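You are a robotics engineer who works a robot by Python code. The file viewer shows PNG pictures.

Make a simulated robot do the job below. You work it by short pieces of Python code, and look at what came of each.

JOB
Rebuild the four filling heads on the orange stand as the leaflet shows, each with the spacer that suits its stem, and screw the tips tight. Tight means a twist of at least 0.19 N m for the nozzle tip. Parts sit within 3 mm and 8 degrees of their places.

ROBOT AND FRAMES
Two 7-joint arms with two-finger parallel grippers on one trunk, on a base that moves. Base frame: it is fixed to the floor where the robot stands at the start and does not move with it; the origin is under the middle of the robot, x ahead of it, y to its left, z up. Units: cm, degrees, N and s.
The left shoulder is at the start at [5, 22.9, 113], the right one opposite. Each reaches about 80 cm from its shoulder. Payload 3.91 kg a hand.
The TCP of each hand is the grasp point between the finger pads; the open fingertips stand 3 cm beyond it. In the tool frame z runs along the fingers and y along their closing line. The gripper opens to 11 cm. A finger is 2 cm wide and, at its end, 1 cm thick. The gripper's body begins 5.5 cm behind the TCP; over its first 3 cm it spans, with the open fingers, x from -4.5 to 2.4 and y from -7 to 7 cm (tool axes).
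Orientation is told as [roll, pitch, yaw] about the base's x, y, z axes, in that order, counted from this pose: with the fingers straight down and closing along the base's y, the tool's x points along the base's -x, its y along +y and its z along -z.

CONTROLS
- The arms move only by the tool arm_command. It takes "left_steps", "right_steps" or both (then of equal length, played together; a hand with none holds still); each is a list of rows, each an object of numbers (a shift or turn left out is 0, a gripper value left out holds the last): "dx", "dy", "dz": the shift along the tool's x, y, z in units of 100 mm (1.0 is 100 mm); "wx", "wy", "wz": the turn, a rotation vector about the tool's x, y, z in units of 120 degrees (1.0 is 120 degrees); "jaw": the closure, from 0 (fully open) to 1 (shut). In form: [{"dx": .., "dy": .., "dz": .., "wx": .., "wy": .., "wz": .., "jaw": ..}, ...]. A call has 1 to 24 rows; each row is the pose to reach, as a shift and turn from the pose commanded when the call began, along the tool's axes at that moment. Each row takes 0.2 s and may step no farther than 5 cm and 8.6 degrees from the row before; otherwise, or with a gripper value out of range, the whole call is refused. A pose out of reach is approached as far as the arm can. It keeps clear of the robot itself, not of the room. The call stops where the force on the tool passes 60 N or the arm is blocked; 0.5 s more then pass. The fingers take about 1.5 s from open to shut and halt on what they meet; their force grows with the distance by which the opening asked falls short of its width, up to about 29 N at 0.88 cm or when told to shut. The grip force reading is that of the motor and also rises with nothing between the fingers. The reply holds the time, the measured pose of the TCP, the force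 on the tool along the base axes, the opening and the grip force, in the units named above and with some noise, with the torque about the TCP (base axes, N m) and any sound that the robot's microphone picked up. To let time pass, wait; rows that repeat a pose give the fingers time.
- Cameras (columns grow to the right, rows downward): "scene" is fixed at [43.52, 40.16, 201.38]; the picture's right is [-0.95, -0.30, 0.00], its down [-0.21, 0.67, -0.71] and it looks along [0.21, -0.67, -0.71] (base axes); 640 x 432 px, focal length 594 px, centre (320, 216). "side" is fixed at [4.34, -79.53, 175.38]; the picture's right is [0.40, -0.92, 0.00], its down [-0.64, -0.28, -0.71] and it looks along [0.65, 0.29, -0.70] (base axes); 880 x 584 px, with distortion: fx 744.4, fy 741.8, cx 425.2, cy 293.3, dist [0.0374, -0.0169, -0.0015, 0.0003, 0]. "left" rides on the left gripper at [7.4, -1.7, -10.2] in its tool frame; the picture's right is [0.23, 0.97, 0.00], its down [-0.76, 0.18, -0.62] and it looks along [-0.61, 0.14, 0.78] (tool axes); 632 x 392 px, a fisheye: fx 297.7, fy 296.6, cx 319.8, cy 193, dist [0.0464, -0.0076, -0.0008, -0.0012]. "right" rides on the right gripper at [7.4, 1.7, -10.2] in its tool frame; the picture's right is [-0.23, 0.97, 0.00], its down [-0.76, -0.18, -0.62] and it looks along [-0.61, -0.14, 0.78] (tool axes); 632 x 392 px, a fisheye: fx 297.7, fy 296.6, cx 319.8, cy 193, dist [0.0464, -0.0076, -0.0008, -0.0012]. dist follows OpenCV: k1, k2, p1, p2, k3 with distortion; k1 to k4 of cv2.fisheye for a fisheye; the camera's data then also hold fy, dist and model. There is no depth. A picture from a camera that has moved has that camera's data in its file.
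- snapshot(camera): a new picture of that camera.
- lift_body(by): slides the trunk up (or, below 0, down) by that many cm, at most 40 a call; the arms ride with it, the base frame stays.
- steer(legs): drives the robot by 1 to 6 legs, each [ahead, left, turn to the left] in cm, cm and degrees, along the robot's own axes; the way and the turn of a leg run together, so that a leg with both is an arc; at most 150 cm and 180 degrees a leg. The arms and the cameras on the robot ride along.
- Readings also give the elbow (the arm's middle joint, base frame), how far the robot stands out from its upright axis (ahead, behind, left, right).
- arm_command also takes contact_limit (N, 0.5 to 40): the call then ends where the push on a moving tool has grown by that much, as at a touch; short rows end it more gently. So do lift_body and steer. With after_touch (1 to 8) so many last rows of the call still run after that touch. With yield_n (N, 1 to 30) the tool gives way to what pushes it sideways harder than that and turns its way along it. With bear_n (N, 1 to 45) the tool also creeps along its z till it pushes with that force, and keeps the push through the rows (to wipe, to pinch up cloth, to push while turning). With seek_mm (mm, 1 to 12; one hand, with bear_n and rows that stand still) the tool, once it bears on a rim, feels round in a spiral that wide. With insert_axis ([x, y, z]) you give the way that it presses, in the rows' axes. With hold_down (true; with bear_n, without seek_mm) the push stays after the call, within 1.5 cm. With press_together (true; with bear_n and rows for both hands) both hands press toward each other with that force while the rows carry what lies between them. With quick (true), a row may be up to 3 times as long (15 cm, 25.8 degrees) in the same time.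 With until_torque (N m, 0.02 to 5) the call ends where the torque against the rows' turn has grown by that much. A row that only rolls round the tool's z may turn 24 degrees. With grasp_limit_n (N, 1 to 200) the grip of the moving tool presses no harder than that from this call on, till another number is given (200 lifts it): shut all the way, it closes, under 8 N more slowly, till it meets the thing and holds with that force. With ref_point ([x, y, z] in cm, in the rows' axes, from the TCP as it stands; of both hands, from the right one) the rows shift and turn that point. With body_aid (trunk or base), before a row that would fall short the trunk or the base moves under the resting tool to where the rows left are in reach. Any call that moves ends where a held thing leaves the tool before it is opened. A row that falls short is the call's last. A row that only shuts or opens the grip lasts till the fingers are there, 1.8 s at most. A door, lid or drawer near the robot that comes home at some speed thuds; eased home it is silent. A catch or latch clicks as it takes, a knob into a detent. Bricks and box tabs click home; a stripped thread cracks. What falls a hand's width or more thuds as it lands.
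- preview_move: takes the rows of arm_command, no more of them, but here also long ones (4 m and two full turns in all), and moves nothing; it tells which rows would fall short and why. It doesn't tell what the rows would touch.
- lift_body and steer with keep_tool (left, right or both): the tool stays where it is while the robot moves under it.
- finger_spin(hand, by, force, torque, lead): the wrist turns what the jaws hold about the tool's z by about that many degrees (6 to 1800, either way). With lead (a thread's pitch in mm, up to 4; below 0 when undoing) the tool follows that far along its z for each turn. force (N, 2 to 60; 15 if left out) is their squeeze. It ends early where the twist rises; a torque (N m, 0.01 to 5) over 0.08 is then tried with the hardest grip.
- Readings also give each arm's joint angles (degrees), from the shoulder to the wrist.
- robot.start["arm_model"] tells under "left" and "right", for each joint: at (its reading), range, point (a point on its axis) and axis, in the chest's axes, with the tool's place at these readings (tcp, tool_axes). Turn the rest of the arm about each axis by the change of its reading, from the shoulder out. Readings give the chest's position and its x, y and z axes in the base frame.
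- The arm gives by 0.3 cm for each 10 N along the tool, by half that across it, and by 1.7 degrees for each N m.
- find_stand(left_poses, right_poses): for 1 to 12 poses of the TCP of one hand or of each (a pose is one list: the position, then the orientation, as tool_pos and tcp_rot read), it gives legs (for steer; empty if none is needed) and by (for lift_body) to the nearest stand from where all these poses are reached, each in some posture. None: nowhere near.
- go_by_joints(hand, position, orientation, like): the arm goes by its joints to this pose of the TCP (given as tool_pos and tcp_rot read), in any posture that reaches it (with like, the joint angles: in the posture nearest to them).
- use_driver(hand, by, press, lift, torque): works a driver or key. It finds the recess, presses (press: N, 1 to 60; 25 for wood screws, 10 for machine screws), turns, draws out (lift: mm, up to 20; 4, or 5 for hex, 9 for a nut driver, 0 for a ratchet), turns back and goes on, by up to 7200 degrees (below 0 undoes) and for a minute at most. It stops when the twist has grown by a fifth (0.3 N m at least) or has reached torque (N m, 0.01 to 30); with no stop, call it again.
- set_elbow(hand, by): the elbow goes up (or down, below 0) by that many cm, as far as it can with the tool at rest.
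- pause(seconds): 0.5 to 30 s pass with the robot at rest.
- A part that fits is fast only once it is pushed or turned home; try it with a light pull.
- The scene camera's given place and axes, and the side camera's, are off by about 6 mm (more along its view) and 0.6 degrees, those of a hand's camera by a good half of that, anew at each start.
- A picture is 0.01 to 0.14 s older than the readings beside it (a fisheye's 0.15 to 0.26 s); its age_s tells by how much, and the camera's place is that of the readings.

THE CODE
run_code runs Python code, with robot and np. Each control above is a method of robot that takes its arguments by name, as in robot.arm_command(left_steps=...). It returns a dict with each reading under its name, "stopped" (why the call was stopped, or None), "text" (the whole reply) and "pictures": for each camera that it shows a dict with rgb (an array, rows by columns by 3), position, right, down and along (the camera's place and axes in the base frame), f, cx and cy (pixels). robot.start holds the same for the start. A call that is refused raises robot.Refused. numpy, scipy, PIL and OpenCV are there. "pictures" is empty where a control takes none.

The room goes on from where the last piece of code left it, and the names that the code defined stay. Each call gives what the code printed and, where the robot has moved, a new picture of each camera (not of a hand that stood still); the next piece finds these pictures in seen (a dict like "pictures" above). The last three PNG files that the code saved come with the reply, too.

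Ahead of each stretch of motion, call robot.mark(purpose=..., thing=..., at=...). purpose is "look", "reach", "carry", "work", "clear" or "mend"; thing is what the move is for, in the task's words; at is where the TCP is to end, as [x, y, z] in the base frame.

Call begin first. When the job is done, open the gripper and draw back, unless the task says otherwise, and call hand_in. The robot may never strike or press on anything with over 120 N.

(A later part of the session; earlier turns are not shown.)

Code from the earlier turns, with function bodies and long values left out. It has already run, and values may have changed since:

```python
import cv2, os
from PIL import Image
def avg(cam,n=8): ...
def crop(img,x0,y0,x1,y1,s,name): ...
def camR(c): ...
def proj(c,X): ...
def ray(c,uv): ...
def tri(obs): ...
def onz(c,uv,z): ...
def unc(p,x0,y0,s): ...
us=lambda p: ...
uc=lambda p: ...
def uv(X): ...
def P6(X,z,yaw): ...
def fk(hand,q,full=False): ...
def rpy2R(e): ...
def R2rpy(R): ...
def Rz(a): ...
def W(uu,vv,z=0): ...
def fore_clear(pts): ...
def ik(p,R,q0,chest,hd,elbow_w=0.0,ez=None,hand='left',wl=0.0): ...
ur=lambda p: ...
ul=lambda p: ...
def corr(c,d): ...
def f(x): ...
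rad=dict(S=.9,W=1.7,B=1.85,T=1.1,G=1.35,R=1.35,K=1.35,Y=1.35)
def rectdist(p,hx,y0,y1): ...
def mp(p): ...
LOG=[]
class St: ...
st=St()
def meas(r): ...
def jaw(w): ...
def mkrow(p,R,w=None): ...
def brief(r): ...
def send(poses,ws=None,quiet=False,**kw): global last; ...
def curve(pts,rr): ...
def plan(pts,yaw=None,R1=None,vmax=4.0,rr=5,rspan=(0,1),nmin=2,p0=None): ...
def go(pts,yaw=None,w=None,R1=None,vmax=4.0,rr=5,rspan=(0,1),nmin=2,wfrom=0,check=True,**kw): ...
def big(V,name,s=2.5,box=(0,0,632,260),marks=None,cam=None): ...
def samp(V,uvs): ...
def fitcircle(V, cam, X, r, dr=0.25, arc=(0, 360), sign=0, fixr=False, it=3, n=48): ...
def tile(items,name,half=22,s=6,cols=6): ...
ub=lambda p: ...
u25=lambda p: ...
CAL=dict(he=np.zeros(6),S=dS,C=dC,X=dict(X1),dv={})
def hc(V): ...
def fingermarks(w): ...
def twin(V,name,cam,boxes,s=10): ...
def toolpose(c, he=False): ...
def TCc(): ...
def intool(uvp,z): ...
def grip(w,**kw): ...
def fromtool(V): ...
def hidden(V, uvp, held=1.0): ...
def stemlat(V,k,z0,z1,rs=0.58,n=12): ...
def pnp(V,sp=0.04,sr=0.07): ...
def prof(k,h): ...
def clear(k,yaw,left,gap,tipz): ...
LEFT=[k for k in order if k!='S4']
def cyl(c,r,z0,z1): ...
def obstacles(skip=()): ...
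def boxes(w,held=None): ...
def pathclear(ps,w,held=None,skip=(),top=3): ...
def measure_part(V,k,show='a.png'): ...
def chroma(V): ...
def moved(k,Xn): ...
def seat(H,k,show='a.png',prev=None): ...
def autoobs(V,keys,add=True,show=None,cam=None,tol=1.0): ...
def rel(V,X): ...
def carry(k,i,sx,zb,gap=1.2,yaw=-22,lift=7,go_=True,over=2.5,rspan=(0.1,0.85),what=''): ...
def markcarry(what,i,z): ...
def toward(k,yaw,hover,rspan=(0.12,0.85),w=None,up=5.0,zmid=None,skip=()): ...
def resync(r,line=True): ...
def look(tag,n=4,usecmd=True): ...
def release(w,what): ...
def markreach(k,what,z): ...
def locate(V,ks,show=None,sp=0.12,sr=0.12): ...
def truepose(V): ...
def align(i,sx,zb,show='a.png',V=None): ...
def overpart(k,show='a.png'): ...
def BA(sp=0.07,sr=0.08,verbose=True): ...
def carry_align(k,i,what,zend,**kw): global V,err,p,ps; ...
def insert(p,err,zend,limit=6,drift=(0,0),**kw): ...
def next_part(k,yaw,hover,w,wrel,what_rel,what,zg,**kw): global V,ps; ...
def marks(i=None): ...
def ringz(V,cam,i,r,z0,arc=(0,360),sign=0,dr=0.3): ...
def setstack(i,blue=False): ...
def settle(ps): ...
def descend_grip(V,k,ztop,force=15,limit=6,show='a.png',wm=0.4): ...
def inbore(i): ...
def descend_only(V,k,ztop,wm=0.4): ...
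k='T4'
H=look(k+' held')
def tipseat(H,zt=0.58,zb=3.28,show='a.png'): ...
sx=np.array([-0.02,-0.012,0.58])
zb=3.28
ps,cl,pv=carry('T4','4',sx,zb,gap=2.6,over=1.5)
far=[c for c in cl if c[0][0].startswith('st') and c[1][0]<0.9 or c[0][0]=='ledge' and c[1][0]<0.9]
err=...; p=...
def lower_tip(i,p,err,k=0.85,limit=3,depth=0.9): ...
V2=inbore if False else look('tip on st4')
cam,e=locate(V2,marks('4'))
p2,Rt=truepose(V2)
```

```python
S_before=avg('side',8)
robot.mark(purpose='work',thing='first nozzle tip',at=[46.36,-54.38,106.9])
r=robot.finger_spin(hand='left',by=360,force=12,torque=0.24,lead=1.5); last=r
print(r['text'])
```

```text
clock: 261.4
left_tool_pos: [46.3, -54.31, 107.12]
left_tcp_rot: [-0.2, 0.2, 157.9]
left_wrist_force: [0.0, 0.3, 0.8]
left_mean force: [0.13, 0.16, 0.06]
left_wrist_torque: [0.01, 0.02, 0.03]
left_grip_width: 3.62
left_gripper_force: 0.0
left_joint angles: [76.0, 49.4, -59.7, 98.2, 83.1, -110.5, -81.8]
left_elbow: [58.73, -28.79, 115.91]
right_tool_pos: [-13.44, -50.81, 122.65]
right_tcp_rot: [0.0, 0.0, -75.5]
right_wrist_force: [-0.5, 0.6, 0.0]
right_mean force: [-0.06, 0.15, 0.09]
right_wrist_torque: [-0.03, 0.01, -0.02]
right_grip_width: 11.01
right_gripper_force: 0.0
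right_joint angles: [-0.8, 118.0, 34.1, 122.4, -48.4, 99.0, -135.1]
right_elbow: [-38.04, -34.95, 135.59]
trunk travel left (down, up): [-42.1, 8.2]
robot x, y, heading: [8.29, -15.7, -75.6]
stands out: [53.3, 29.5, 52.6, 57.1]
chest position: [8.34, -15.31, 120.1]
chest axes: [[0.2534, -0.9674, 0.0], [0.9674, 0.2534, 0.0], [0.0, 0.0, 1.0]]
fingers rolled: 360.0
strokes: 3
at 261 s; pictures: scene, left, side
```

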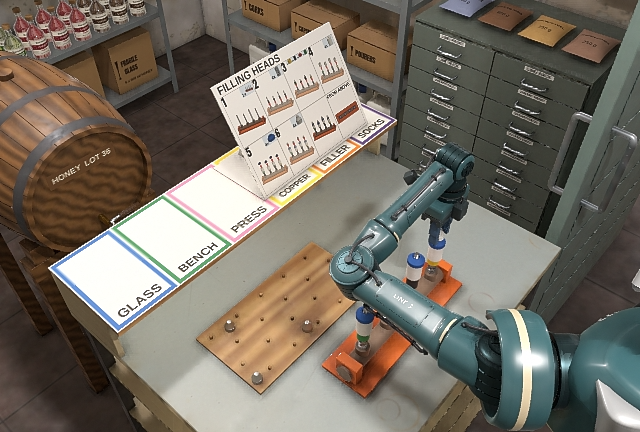

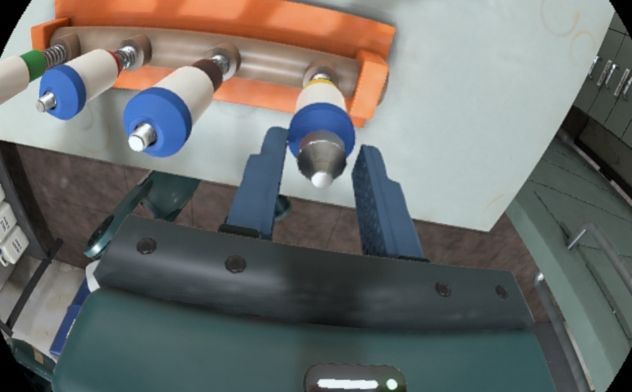

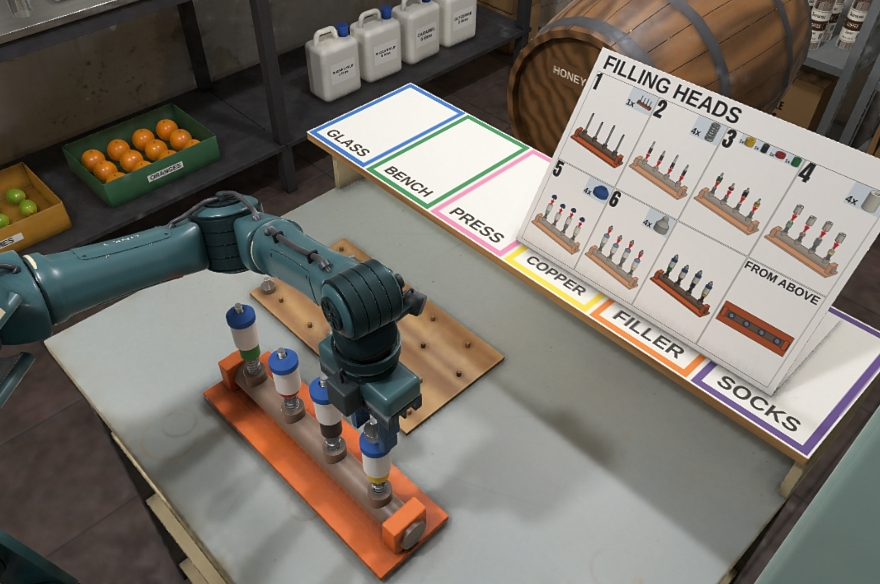

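```python
def sync_full(r,zonly=True):
    p,R=meas(r); y=r['left_tcp_rot'][2]-0.3
    st.R=rpy2R([0,0,y]); st.p=np.array([st.p[0],st.p[1],p[2]-0.04]); st.w=r['left_grip_width']
sync_full(r)
V3=look('after spin1'); V3['held']=None
cam,e=locate(V3,marks('4')); p3,Rt=truepose(V3); print(e,np.round(p3,2),np.round(p3-st.p,2),np.round(R2rpy(Rt),2),'stem local',np.round(rel(V3,CAL['X']['st4']),2))
q=tipseat(V3)
S_after=avg('side',8)
def crop(S,box,s): x0,y0,x1,y1=box; return cv2.resize(S['rgb'][y0:y1,x0:x1],None,fx=s,fy=s,interpolation=cv2.INTER_LANCZOS4)
Image.fromarray(np.hstack([crop(S_before,(340,395,415,520),7),crop(S_after,(340,395,415,520),7)])).save('b.png')
Image.fromarray(np.hstack([crop(V2,(270,50,380,210),6),crop(V3,(270,50,380,210),6)])).save('c.png')
```

```text
[('st2', [-0.0, 0.1]), ('st3', [0.1, -0.2])] [ 46.35 -54.45 107.05] [-0.05  0.14 -0.03] [-1.0000e-01  2.0000e-01  1.5783e+02] stem local [-0.04 -0.06  2.53]
top [ 0.007 -0.055  0.58 ] 0.43 0.012
shoulder [ 0.033 -0.03   2.13 ] 1.19 0.007
bottom [-0.023 -0.017  3.28 ] 1.19 0.01
at 261 s; pictures: a.png, b.png, c.png
```

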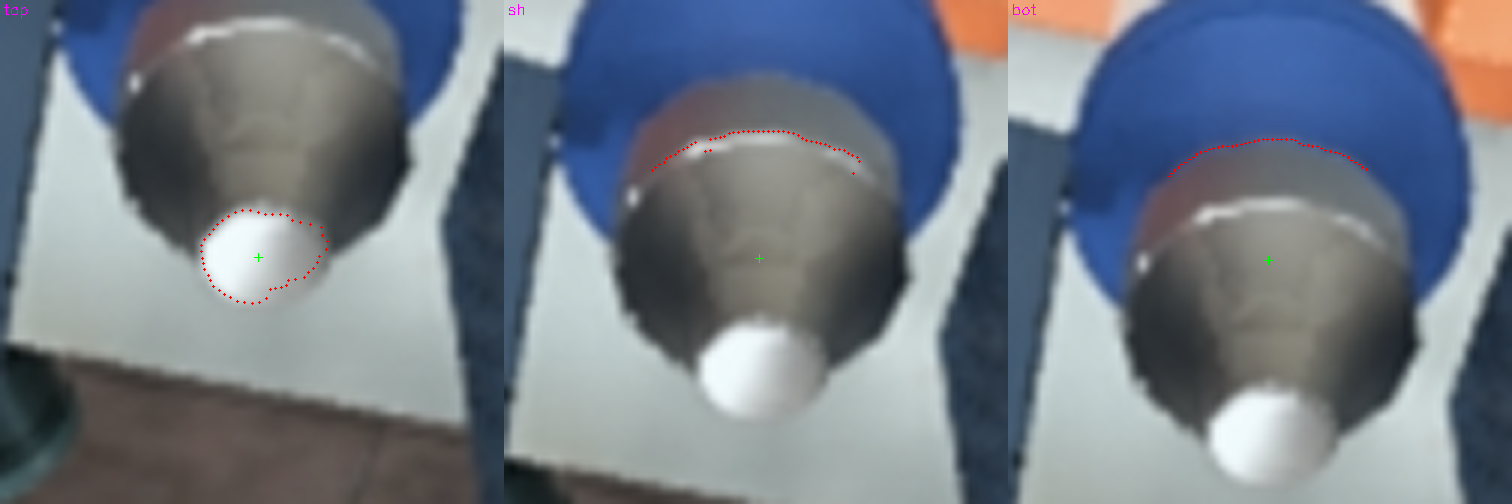

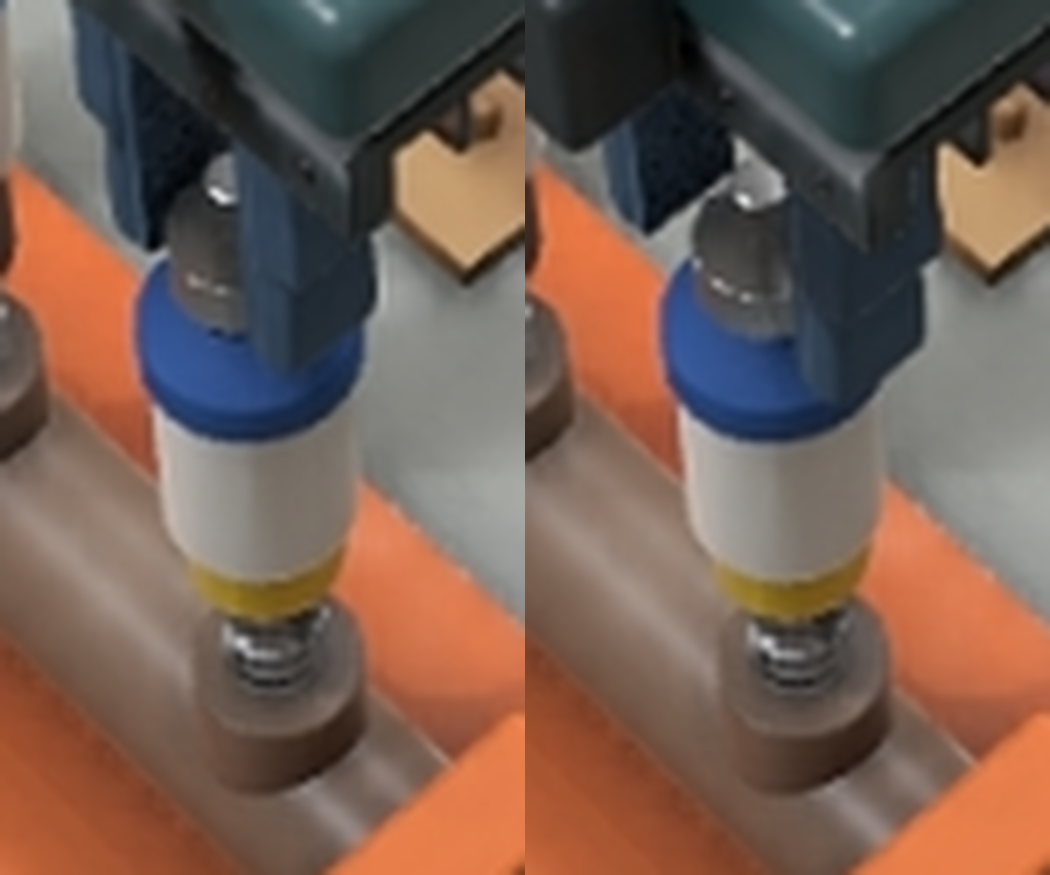

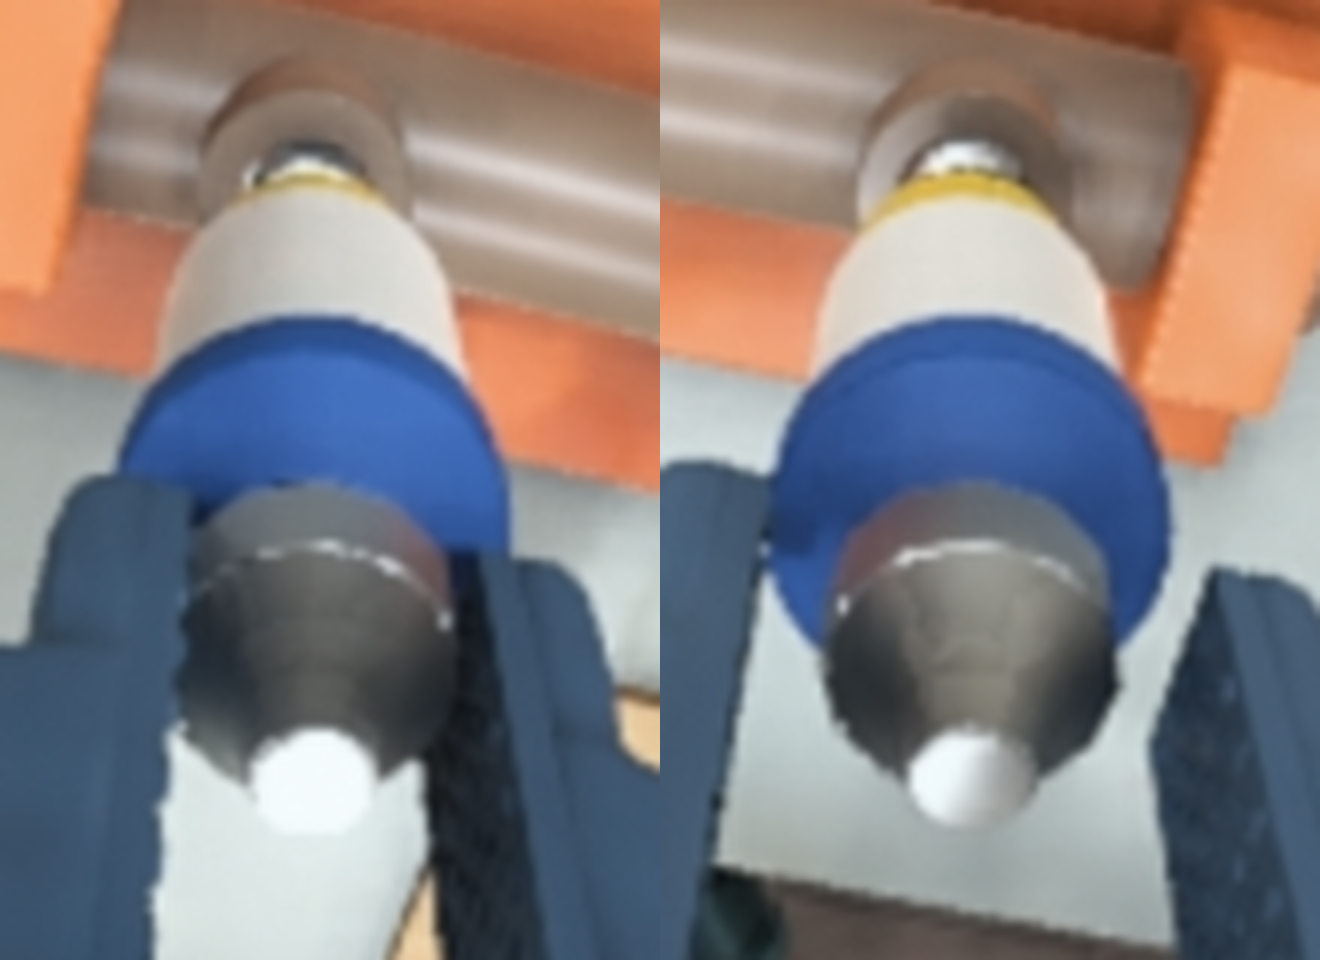

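```python
r=robot.finger_spin(hand='left',by=720,force=12,torque=0.24,lead=1.5); last=r
print('\n'.join(l for l in r['text'].split('\n') if not l.startswith('right_')))
```

```text
clock: 308.0
left_tool_pos: [46.36, -54.37, 106.92]
left_tcp_rot: [0.4, 0.6, 157.9]
left_wrist_force: [-0.1, 0.6, -0.1]
left_mean force: [-0.13, -0.06, -0.04]
left_wrist_torque: [0.03, -0.04, 0.01]
left_grip_width: 3.69
left_gripper_force: 0.1
left_joint angles: [71.1, 47.7, -53.1, 98.7, 79.3, -113.7, -82.2]
left_elbow: [58.64, -29.53, 113.92]
trunk travel left (down, up): [-42.1, 8.2]
robot x, y, heading: [8.29, -15.7, -75.6]
stands out: [53.3, 29.5, 52.1, 57.1]
chest position: [8.4, -15.25, 120.08]
chest axes: [[0.2534, -0.9674, 0.0], [0.9674, 0.2534, 0.0], [0.0, 0.0, 1.0]]
fingers rolled: 720.0
strokes: 5
at 308 s; pictures: scene, side
```

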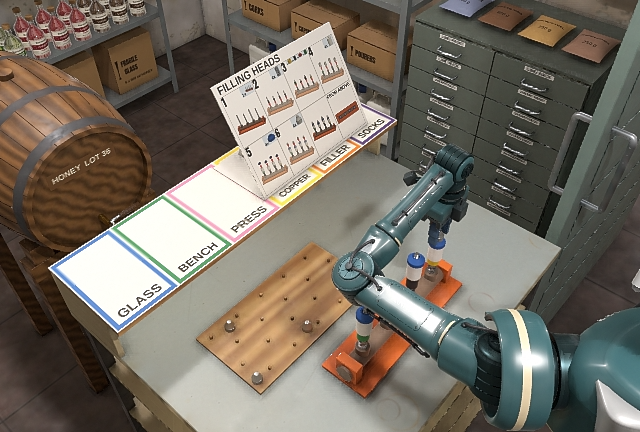

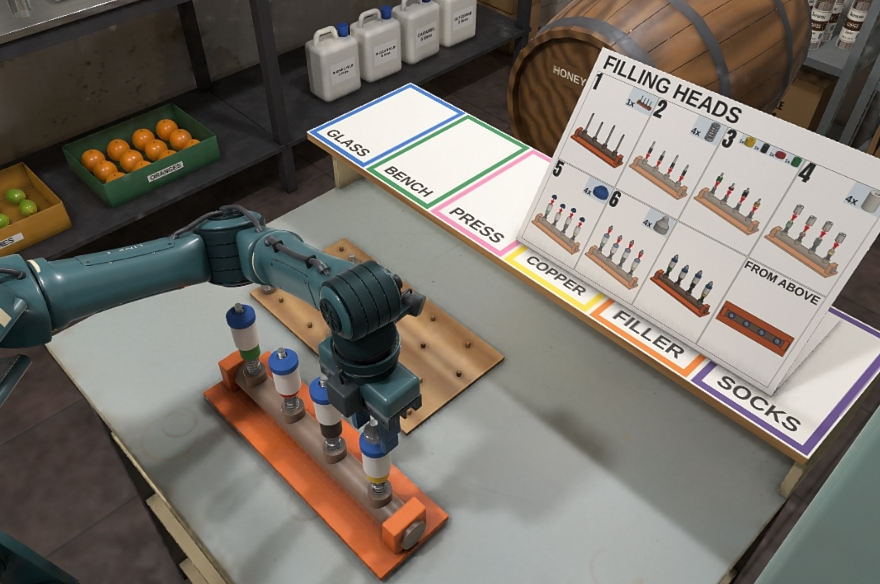

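```python
print({k:v for k,v in r.items() if k not in('pictures','text') and not k.startswith('right')})
sync_full(r)
V4=look('after spin2'); V4['held']=None
cam,e=locate(V4,marks('4')); p4,Rt=truepose(V4); print(e,np.round(p4,2),np.round(p4-st.p,2),np.round(R2rpy(Rt),2),'stem local',np.round(rel(V4,CAL['X']['st4']),2))
q=tipseat(V4)
S_a2=avg('side',8)
Image.fromarray(np.hstack([crop(S,(340,395,415,520),7) for S in (S_before,S_after,S_a2)])).save('b.png')
Image.fromarray(np.hstack([crop(V3,(270,50,380,210),6),crop(V4,(270,50,380,210),6)])).save('c.png')
```

```text
{'stopped': None, 'clock': 308.0, 'left_tool_pos': [46.36, -54.37, 106.92], 'left_tcp_rot': [0.4, 0.6, 157.9], 'left_wrist_force': [-0.1, 0.6, -0.1], 'left_mean force': [-0.13, -0.06, -0.04], 'left_wrist_torque': [0.03, -0.04, 0.01], 'left_grip_width': 3.69, 'left_gripper_force': 0.1, 'left_joint angles': [71.1, 47.7, -53.1, 98.7, 79.3, -113.7, -82.2], 'left_elbow': [58.64, -29.53, 113.92], 'trunk travel left (down, up)': [-42.1, 8.2], 'robot x, y, heading': [8.29, -15.7, -75.6], 'stands out': [53.3, 29.5, 52.1, 57.1], 'chest position': [8.4, -15.25, 120.08], 'chest axes': [[0.2534, -0.9674, 0.0], [0.9674, 0.2534, 0.0], [0.0, 0.0, 1.0]], 'fingers rolled': 720.0, 'strokes': 5}
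[('st2', [-0.1, 0.4]), ('st3', [0.1, -0.4])] [ 46.39 -54.43 106.83] [-0.01  0.16 -0.05] [  0.4    0.6  157.93] stem local [-0.08 -0.05  2.32]
top [ 0.017 -0.047  0.58 ] 0.439 0.02
shoulder [-0.013 -0.036  2.13 ] 1.19 0.008
bottom [-0.087 -0.015  3.28 ] 1.19 0.009
at 308 s; pictures: a.png, b.png, c.png
```

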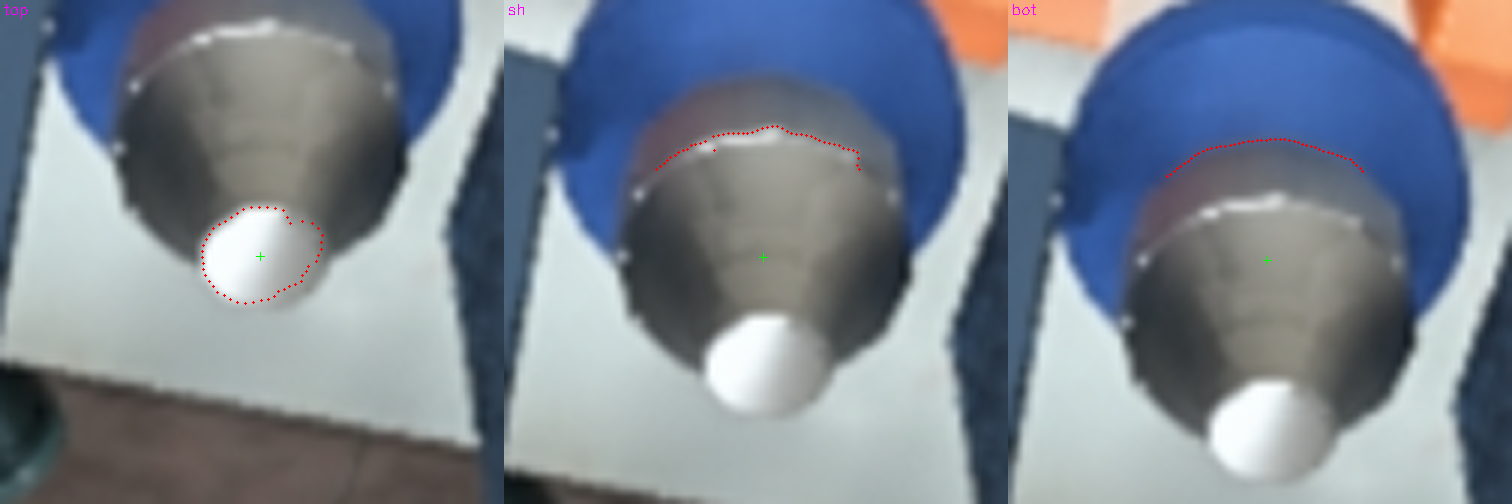

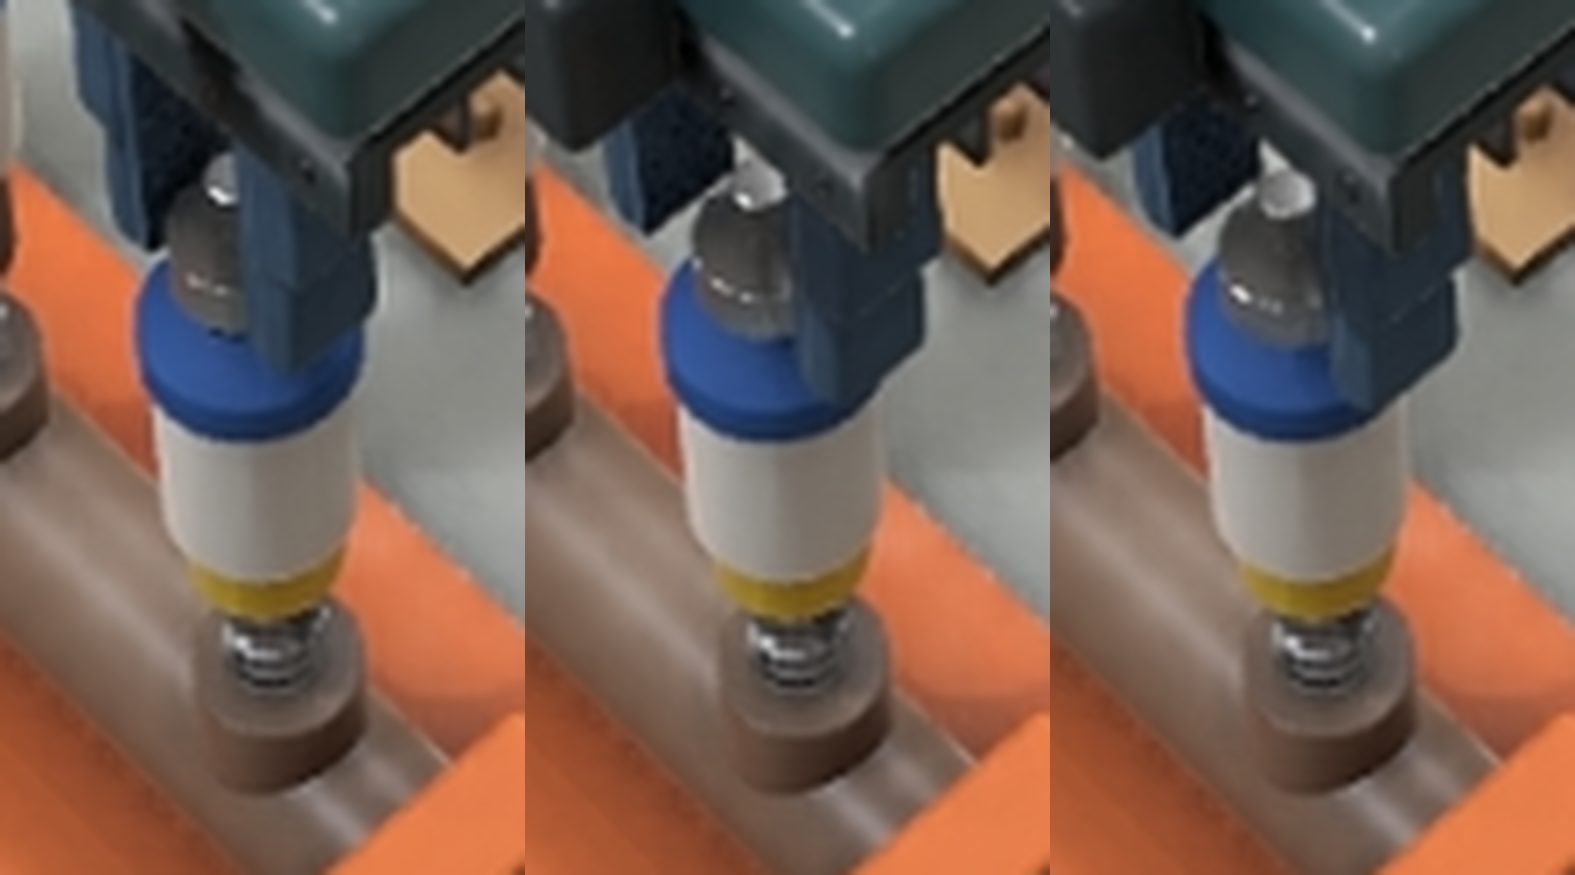

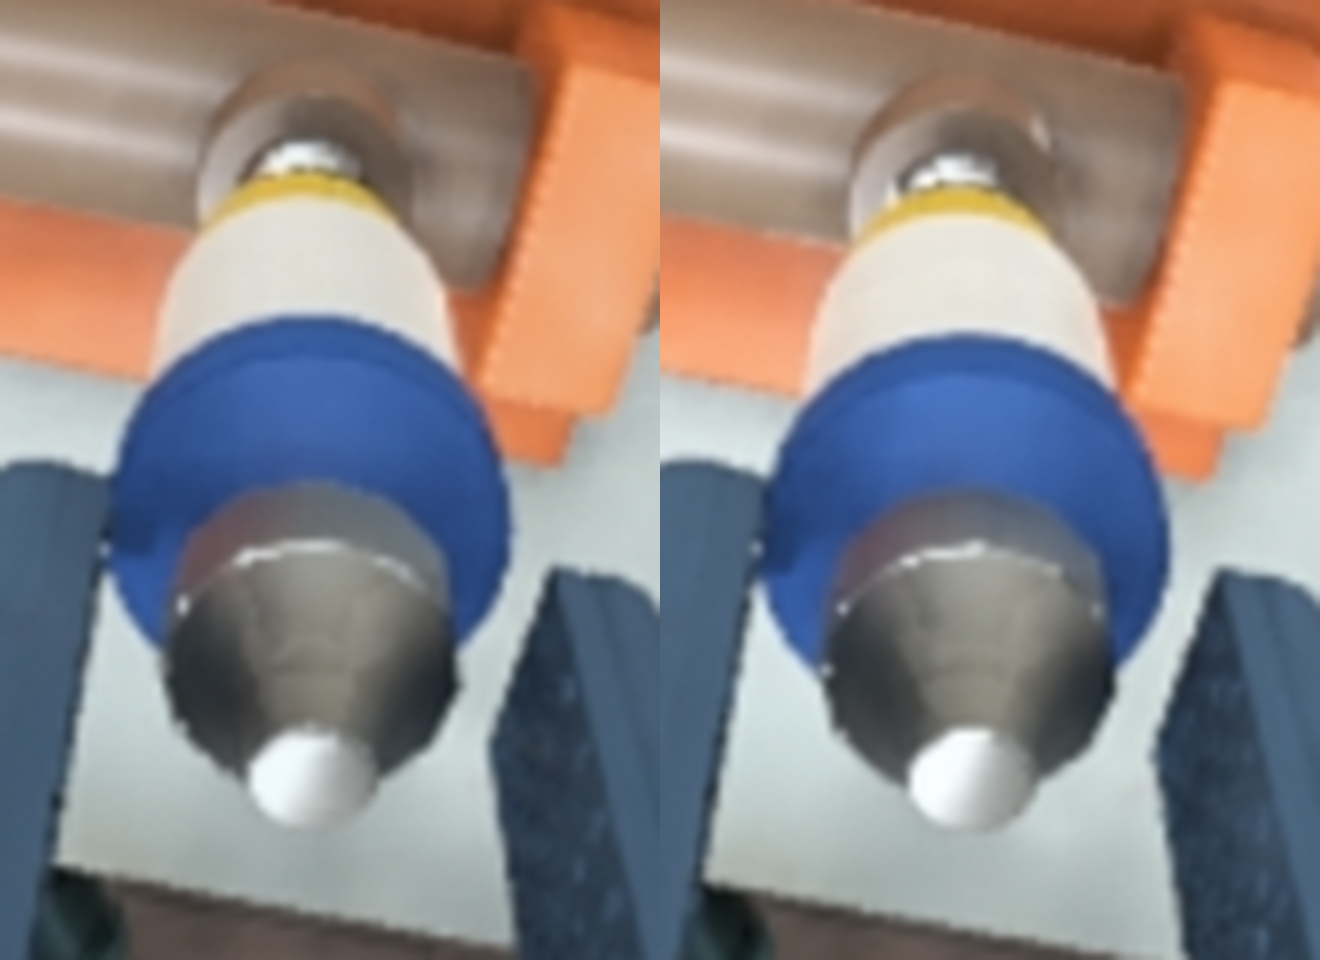

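```python
r=robot.finger_spin(hand='left',by=540,force=14,torque=0.24,lead=1.5); last=r
print('\n'.join(l for l in r['text'].split('\n') if not l.startswith('right_')))
sync_full(r)
V5=look('after spin3'); V5['held']=None
cam,e=locate(V5,marks('4')); p5,Rt=truepose(V5); print(e,np.round(p5,2),np.round(p5-st.p,2),np.round(R2rpy(Rt),2),'stem local',np.round(rel(V5,CAL['X']['st4']),2))
q=tipseat(V5,show=None)
S_a3=avg('side',8)
Image.fromarray(np.hstack([crop(S,(340,395,415,520),6) for S in (S_before,S_after,S_a2,S_a3)])).save('b.png')
Image.fromarray(np.hstack([crop(V4,(270,50,380,210),6),crop(V5,(270,50,380,210),6)])).save('c.png')
```

```text
clock: 350.4
left_tool_pos: [46.36, -54.3, 106.89]
left_tcp_rot: [0.4, 0.7, 158.3]
left_wrist_force: [-0.2, 0.6, 0.2]
left_mean force: [0.08, 0.07, -0.01]
left_wrist_torque: [-0.04, -0.04, -0.02]
left_grip_width: 3.71
left_gripper_force: 0.0
left_joint angles: [70.2, 47.2, -51.7, 99.0, 78.6, -114.4, -81.8]
left_elbow: [58.18, -29.45, 113.52]
trunk travel left (down, up): [-42.0, 8.3]
robot x, y, heading: [8.29, -15.7, -75.6]
stands out: [53.2, 29.5, 52.0, 57.1]
chest position: [8.4, -15.25, 120.04]
chest axes: [[0.2534, -0.9674, 0.0], [0.9674, 0.2534, 0.0], [0.0, 0.0, 1.0]]
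fingers rolled: 540.0
strokes: 4
[('st2', [0.1, 0.3]), ('st3', [0.0, -0.2])] [ 46.31 -54.4  106.78] [-0.09  0.19 -0.07] [  0.4    0.69 158.33] stem local [-0.   -0.05  2.26]
top [ 0.086 -0.045  0.58 ] 0.429 0.018
shoulder [ 0.08  -0.023  2.13 ] 1.19 0.006
bottom [ 1.00e-03 -1.90e-02  3.28e+00] 1.19 0.009
at 350 s; pictures: scene, side, b.png, c.png
```

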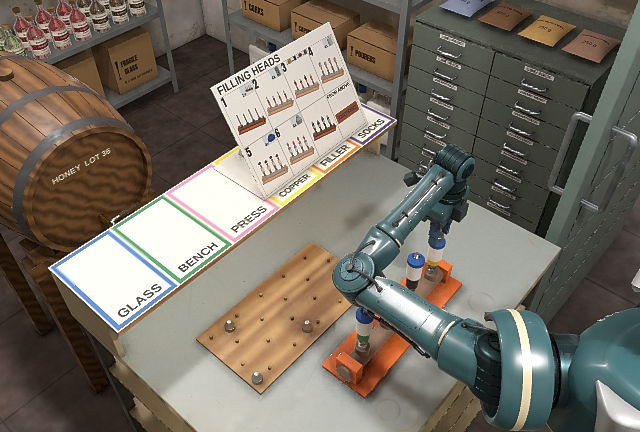

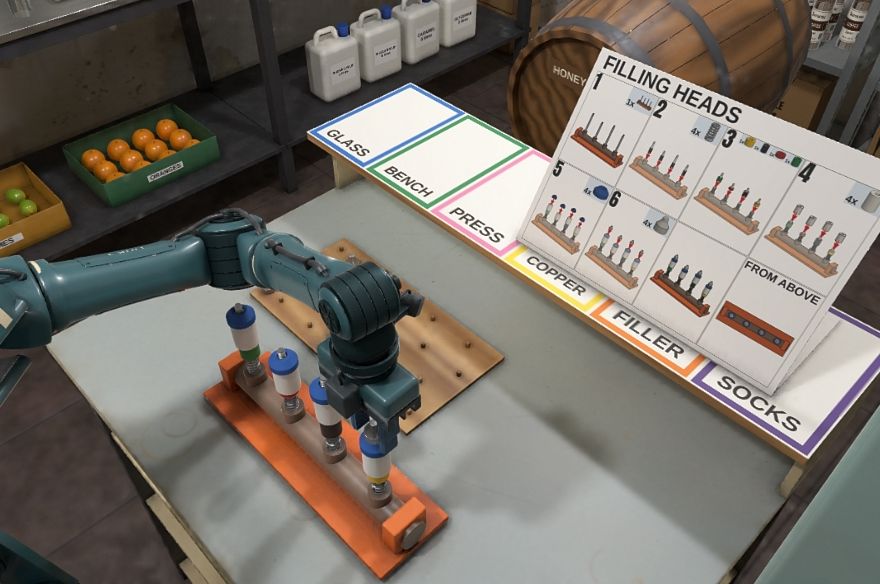

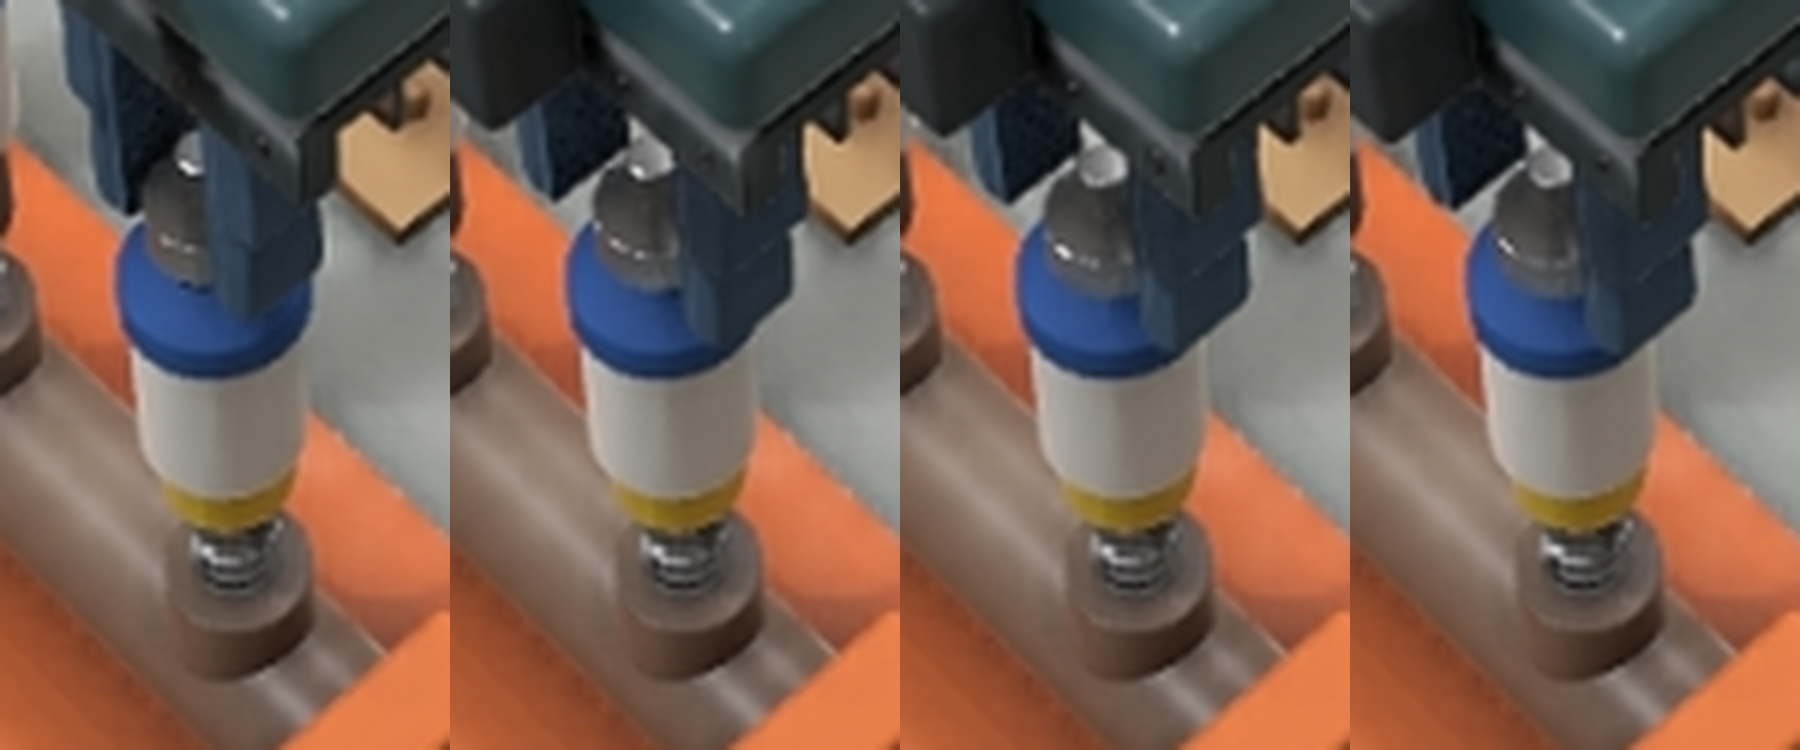

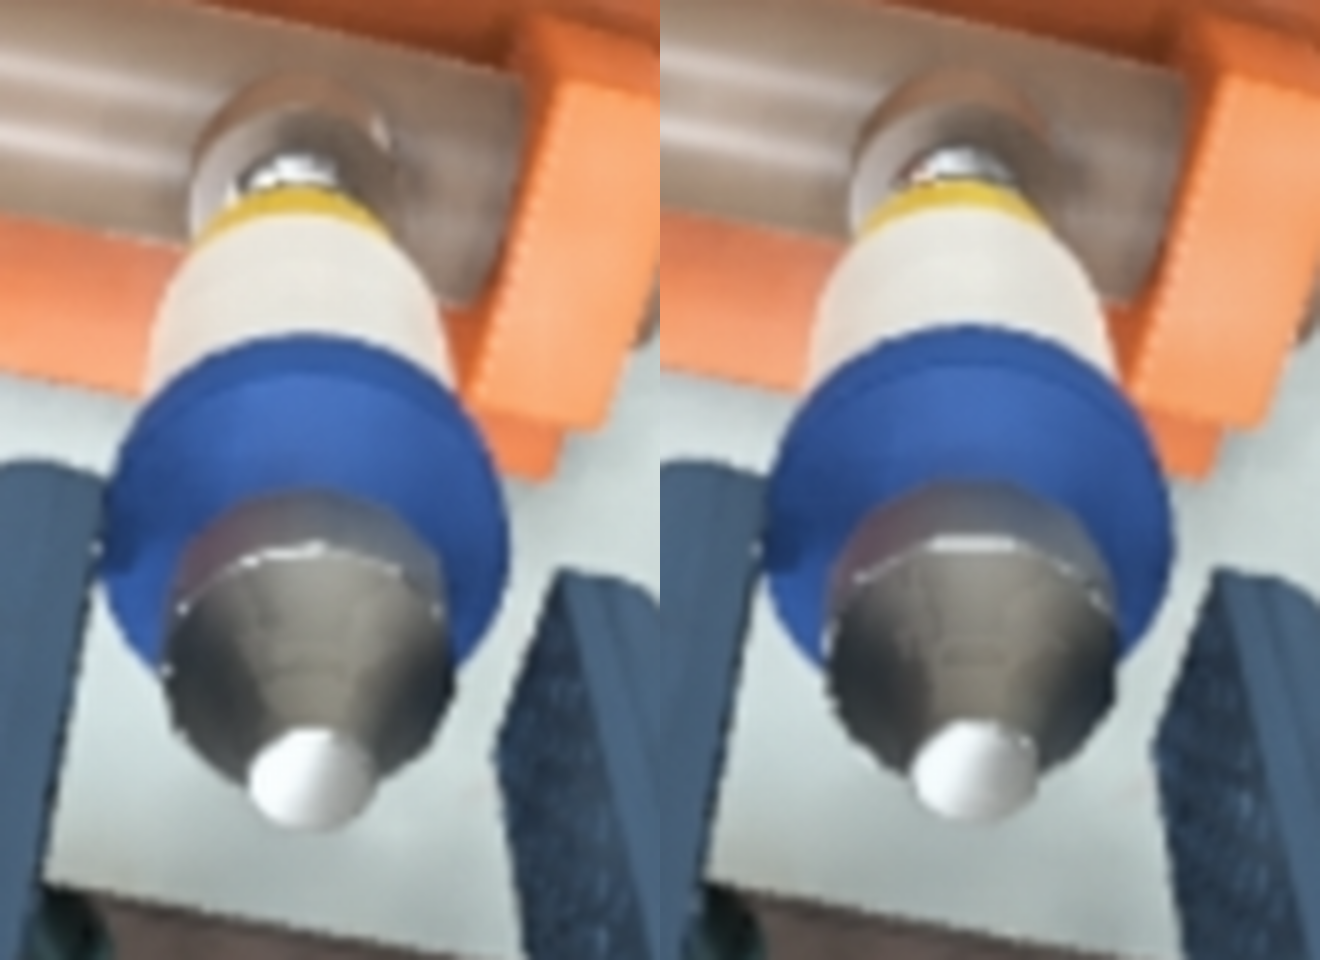

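```python
def torq(n=8):
    T=[];F=[]
    for i in range(n):
        s=robot.snapshot(camera='scene')
        if 'left_wrist_torque' not in s: return None
        T.append(s['left_wrist_torque']); F.append(s['left_wrist_force'])
    return np.round(np.mean(T,0),3),np.round(np.std(T,0),3),np.round(np.mean(F,0),2)
s=robot.snapshot(camera='scene'); print([k for k in s])
print('free',torq())
r=robot.arm_command(left_steps=[dict(jaw=1.0)],grasp_limit_n=200); last=r; brief(r); print('gripped',torq())
r=robot.arm_command(left_steps=[dict(wz=2.5*(i+1)/120) for i in range(10)],until_torque=0.24); last=r; brief(r); print('turned',torq())
```

```text
['stopped', 'text', 'taken', 'pictures']
free None
t 351.2 pos [46.36, -54.29, 106.89] rot [0.4, 0.7, 158.3] F [0.1, -0.6, -0.7] T [-0.12, -0.01, -0.01] w 2.33 28.9 stop None
   cmd [ 46.4  -54.59 106.85] [  0.   0. 158.] q [70.2, 47.2, -51.7, 99.0, 78.6, -114.4, -81.8] elb [ 65.   -5.1 113.5] chest [8.4, -15.25, 120.04]
   >> left joints allow a turn about the tool's z of: [90.0, -250.0]
gripped None
t 352.7 pos [46.4, -54.34, 106.89] rot [0.1, 0.8, 148.2] F [0.1, -0.5, 0.0] T [0.0, 0.03, -0.2] w 2.28 29.1 stop stopped in row 6 (left hand): the torque grew by the amount asked; the commanded pose is now the measured one
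   cmd [ 46.4  -54.59 106.85] [  0.   0. 158.] q [75.8, 49.7, -59.8, 98.8, 82.7, -110.0, -91.1] elb [ 65.7  -4.1 115.9] chest [8.43, -15.33, 119.93]
   >> left joints allow a turn about the tool's z of: [80.0, -260.0]
   >> stopped in row 6 (left hand): the torque grew by the amount asked; the commanded pose is now the measured one
turned None
at 353 s; pictures: scene, left, side
```

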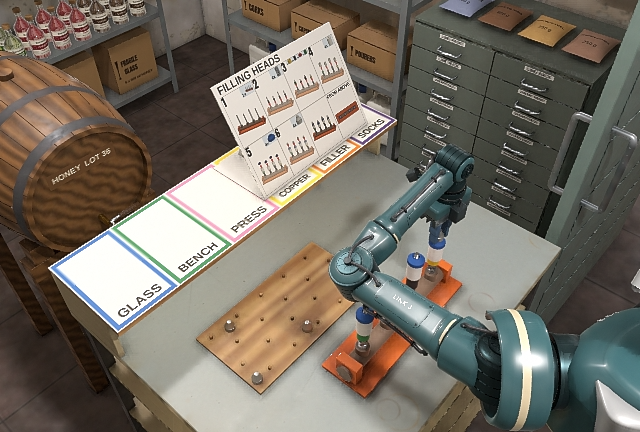

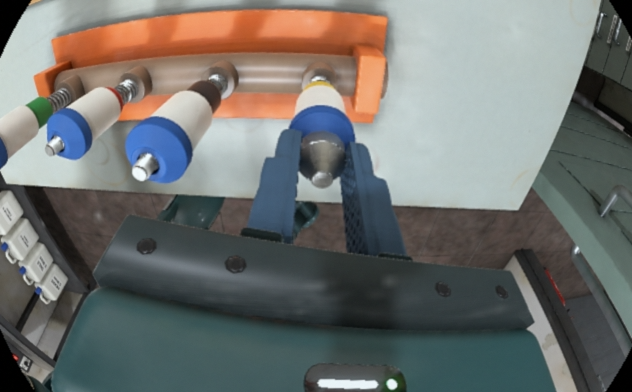

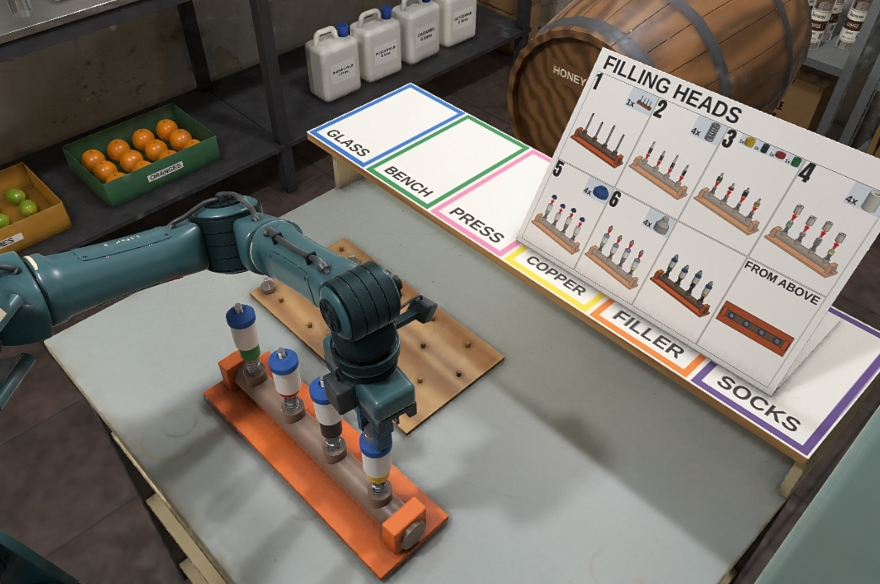

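```python
for p_,R_,d in LOG:
    F=np.array(d['left_wrist_force']); T=np.array(d['left_wrist_torque'])
    if np.linalg.norm(F)>1.8 or np.linalg.norm(T)>0.1: print(d['clock'],F,T,np.round(np.cross([0,0,-0.03],F),3),d['stopped'] and d['stopped'][:30])
TT=np.array([d['left_wrist_torque'] for _,_,d in LOG]); print(TT.mean(0),TT.std(0))
print(last['text'])
```

```text
56.1 [4.5 0.7 0.6] [ 0.02 -0.13 -0.01] [ 0.021 -0.135  0.   ] None
71.5 [3.6 0.1 0.3] [-0.01 -0.04  0.02] [ 0.003 -0.108  0.   ] None
91.7 [1.1 0.4 1.7] [0.04 0.01 0.03] [ 0.012 -0.033  0.   ] None
92.9 [0.3 0.8 2.8] [-0.01  0.02 -0.04] [ 0.024 -0.009  0.   ] None
128.1 [-2.3 -1.   0.9] [-0.02  0.05 -0.02] [-0.03   0.069  0.   ] None
200.1 [0.3 0.4 2.3] [0.03 0.02 0.02] [ 0.012 -0.009  0.   ] None
211.7 [-0.8 -0.1  1.8] [-0.01  0.   -0.04] [-0.003  0.024  0.   ] None
212.7 [0.3 0.1 2.9] [ 0.03 -0.02 -0.02] [ 0.003 -0.009  0.   ] None
219.3 [-1.6 -1.6  0.8] [-0.03  0.05  0.01] [-0.048  0.048  0.   ] None
[-0.00190476 -0.00057143 -0.00238095] [0.02088952 0.02361713 0.02131504]
clock: 352.7
left_tool_pos: [46.4, -54.34, 106.89]
left_tcp_rot: [0.1, 0.8, 148.2]
left_wrist_force: [0.1, -0.5, 0.0]
left_wrist_torque: [0.0, 0.03, -0.2]
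left_grip_width: 2.28
left_gripper_force: 29.1
left_joint angles: [75.8, 49.7, -59.8, 98.8, 82.7, -110.0, -91.1]
left_elbow: [59.16, -28.78, 115.9]
right_tool_pos: [-13.44, -50.83, 122.67]
right_tcp_rot: [0.0, 0.0, -75.5]
right_wrist_force: [0.3, 0.6, -0.3]
right_wrist_torque: [0.01, 0.08, -0.02]
right_grip_width: 11.01
right_gripper_force: 0.0
right_joint angles: [-0.8, 118.2, 34.3, 122.1, -48.2, 99.2, -135.3]
right_elbow: [-38.03, -34.58, 135.71]
left joints allow a turn about the tool's z of: [80.0, -260.0]
trunk travel left (down, up): [-42.0, 8.3]
robot x, y, heading: [8.29, -15.7, -75.6]
stands out: [53.6, 29.5, 52.7, 57.0]
chest position: [8.43, -15.33, 119.93]
chest axes: [[0.2534, -0.9674, -0.0001], [0.9674, 0.2534, -0.0001], [0.0001, -0.0001, 1.0]]
stopped in row 6 (left hand): the torque grew by the amount asked; the commanded pose is now the measured one
at 353 s; pictures: none, as the robot has not moved
```

```python
def nudge(deg,rate=1.5,**kw):
    global last
    n=max(1,int(np.ceil(abs(deg)/rate)))
    r=robot.arm_command(left_steps=[dict(wz=deg*(i+1)/n/120) for i in range(n)],**kw); last=r
    extra=[l for l in r['text'].split('\n') if not l.startswith(('clock','left','right_','trunk travel','robot x','stands out','chest '))]
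    print('t',r['clock'],'yaw',r['left_tcp_rot'],'j7',r['left_joint angles'][6],'F',r['left_wrist_force'],'T',r['left_wrist_torque'],'w',r['left_grip_width'],r['left_gripper_force'],extra)
    return r
G0=avg('left',8)
for j in range(3):
    r=nudge(3)
    if r['left_wrist_torque'][2]>0.23: break
G1=avg('left',8)
Image.fromarray(np.hstack([crop(G0,(285,110,360,200),9),crop(G1,(285,110,360,200),9)])).save('c.png')
```

```text
t 353.4 yaw [0.2, 0.6, 146.8] j7 -92.5 F [-0.9, -1.0, 1.4] T [0.01, 0.01, 0.32] w 2.28 28.9 []
at 353 s; pictures: scene, side, c.png
```

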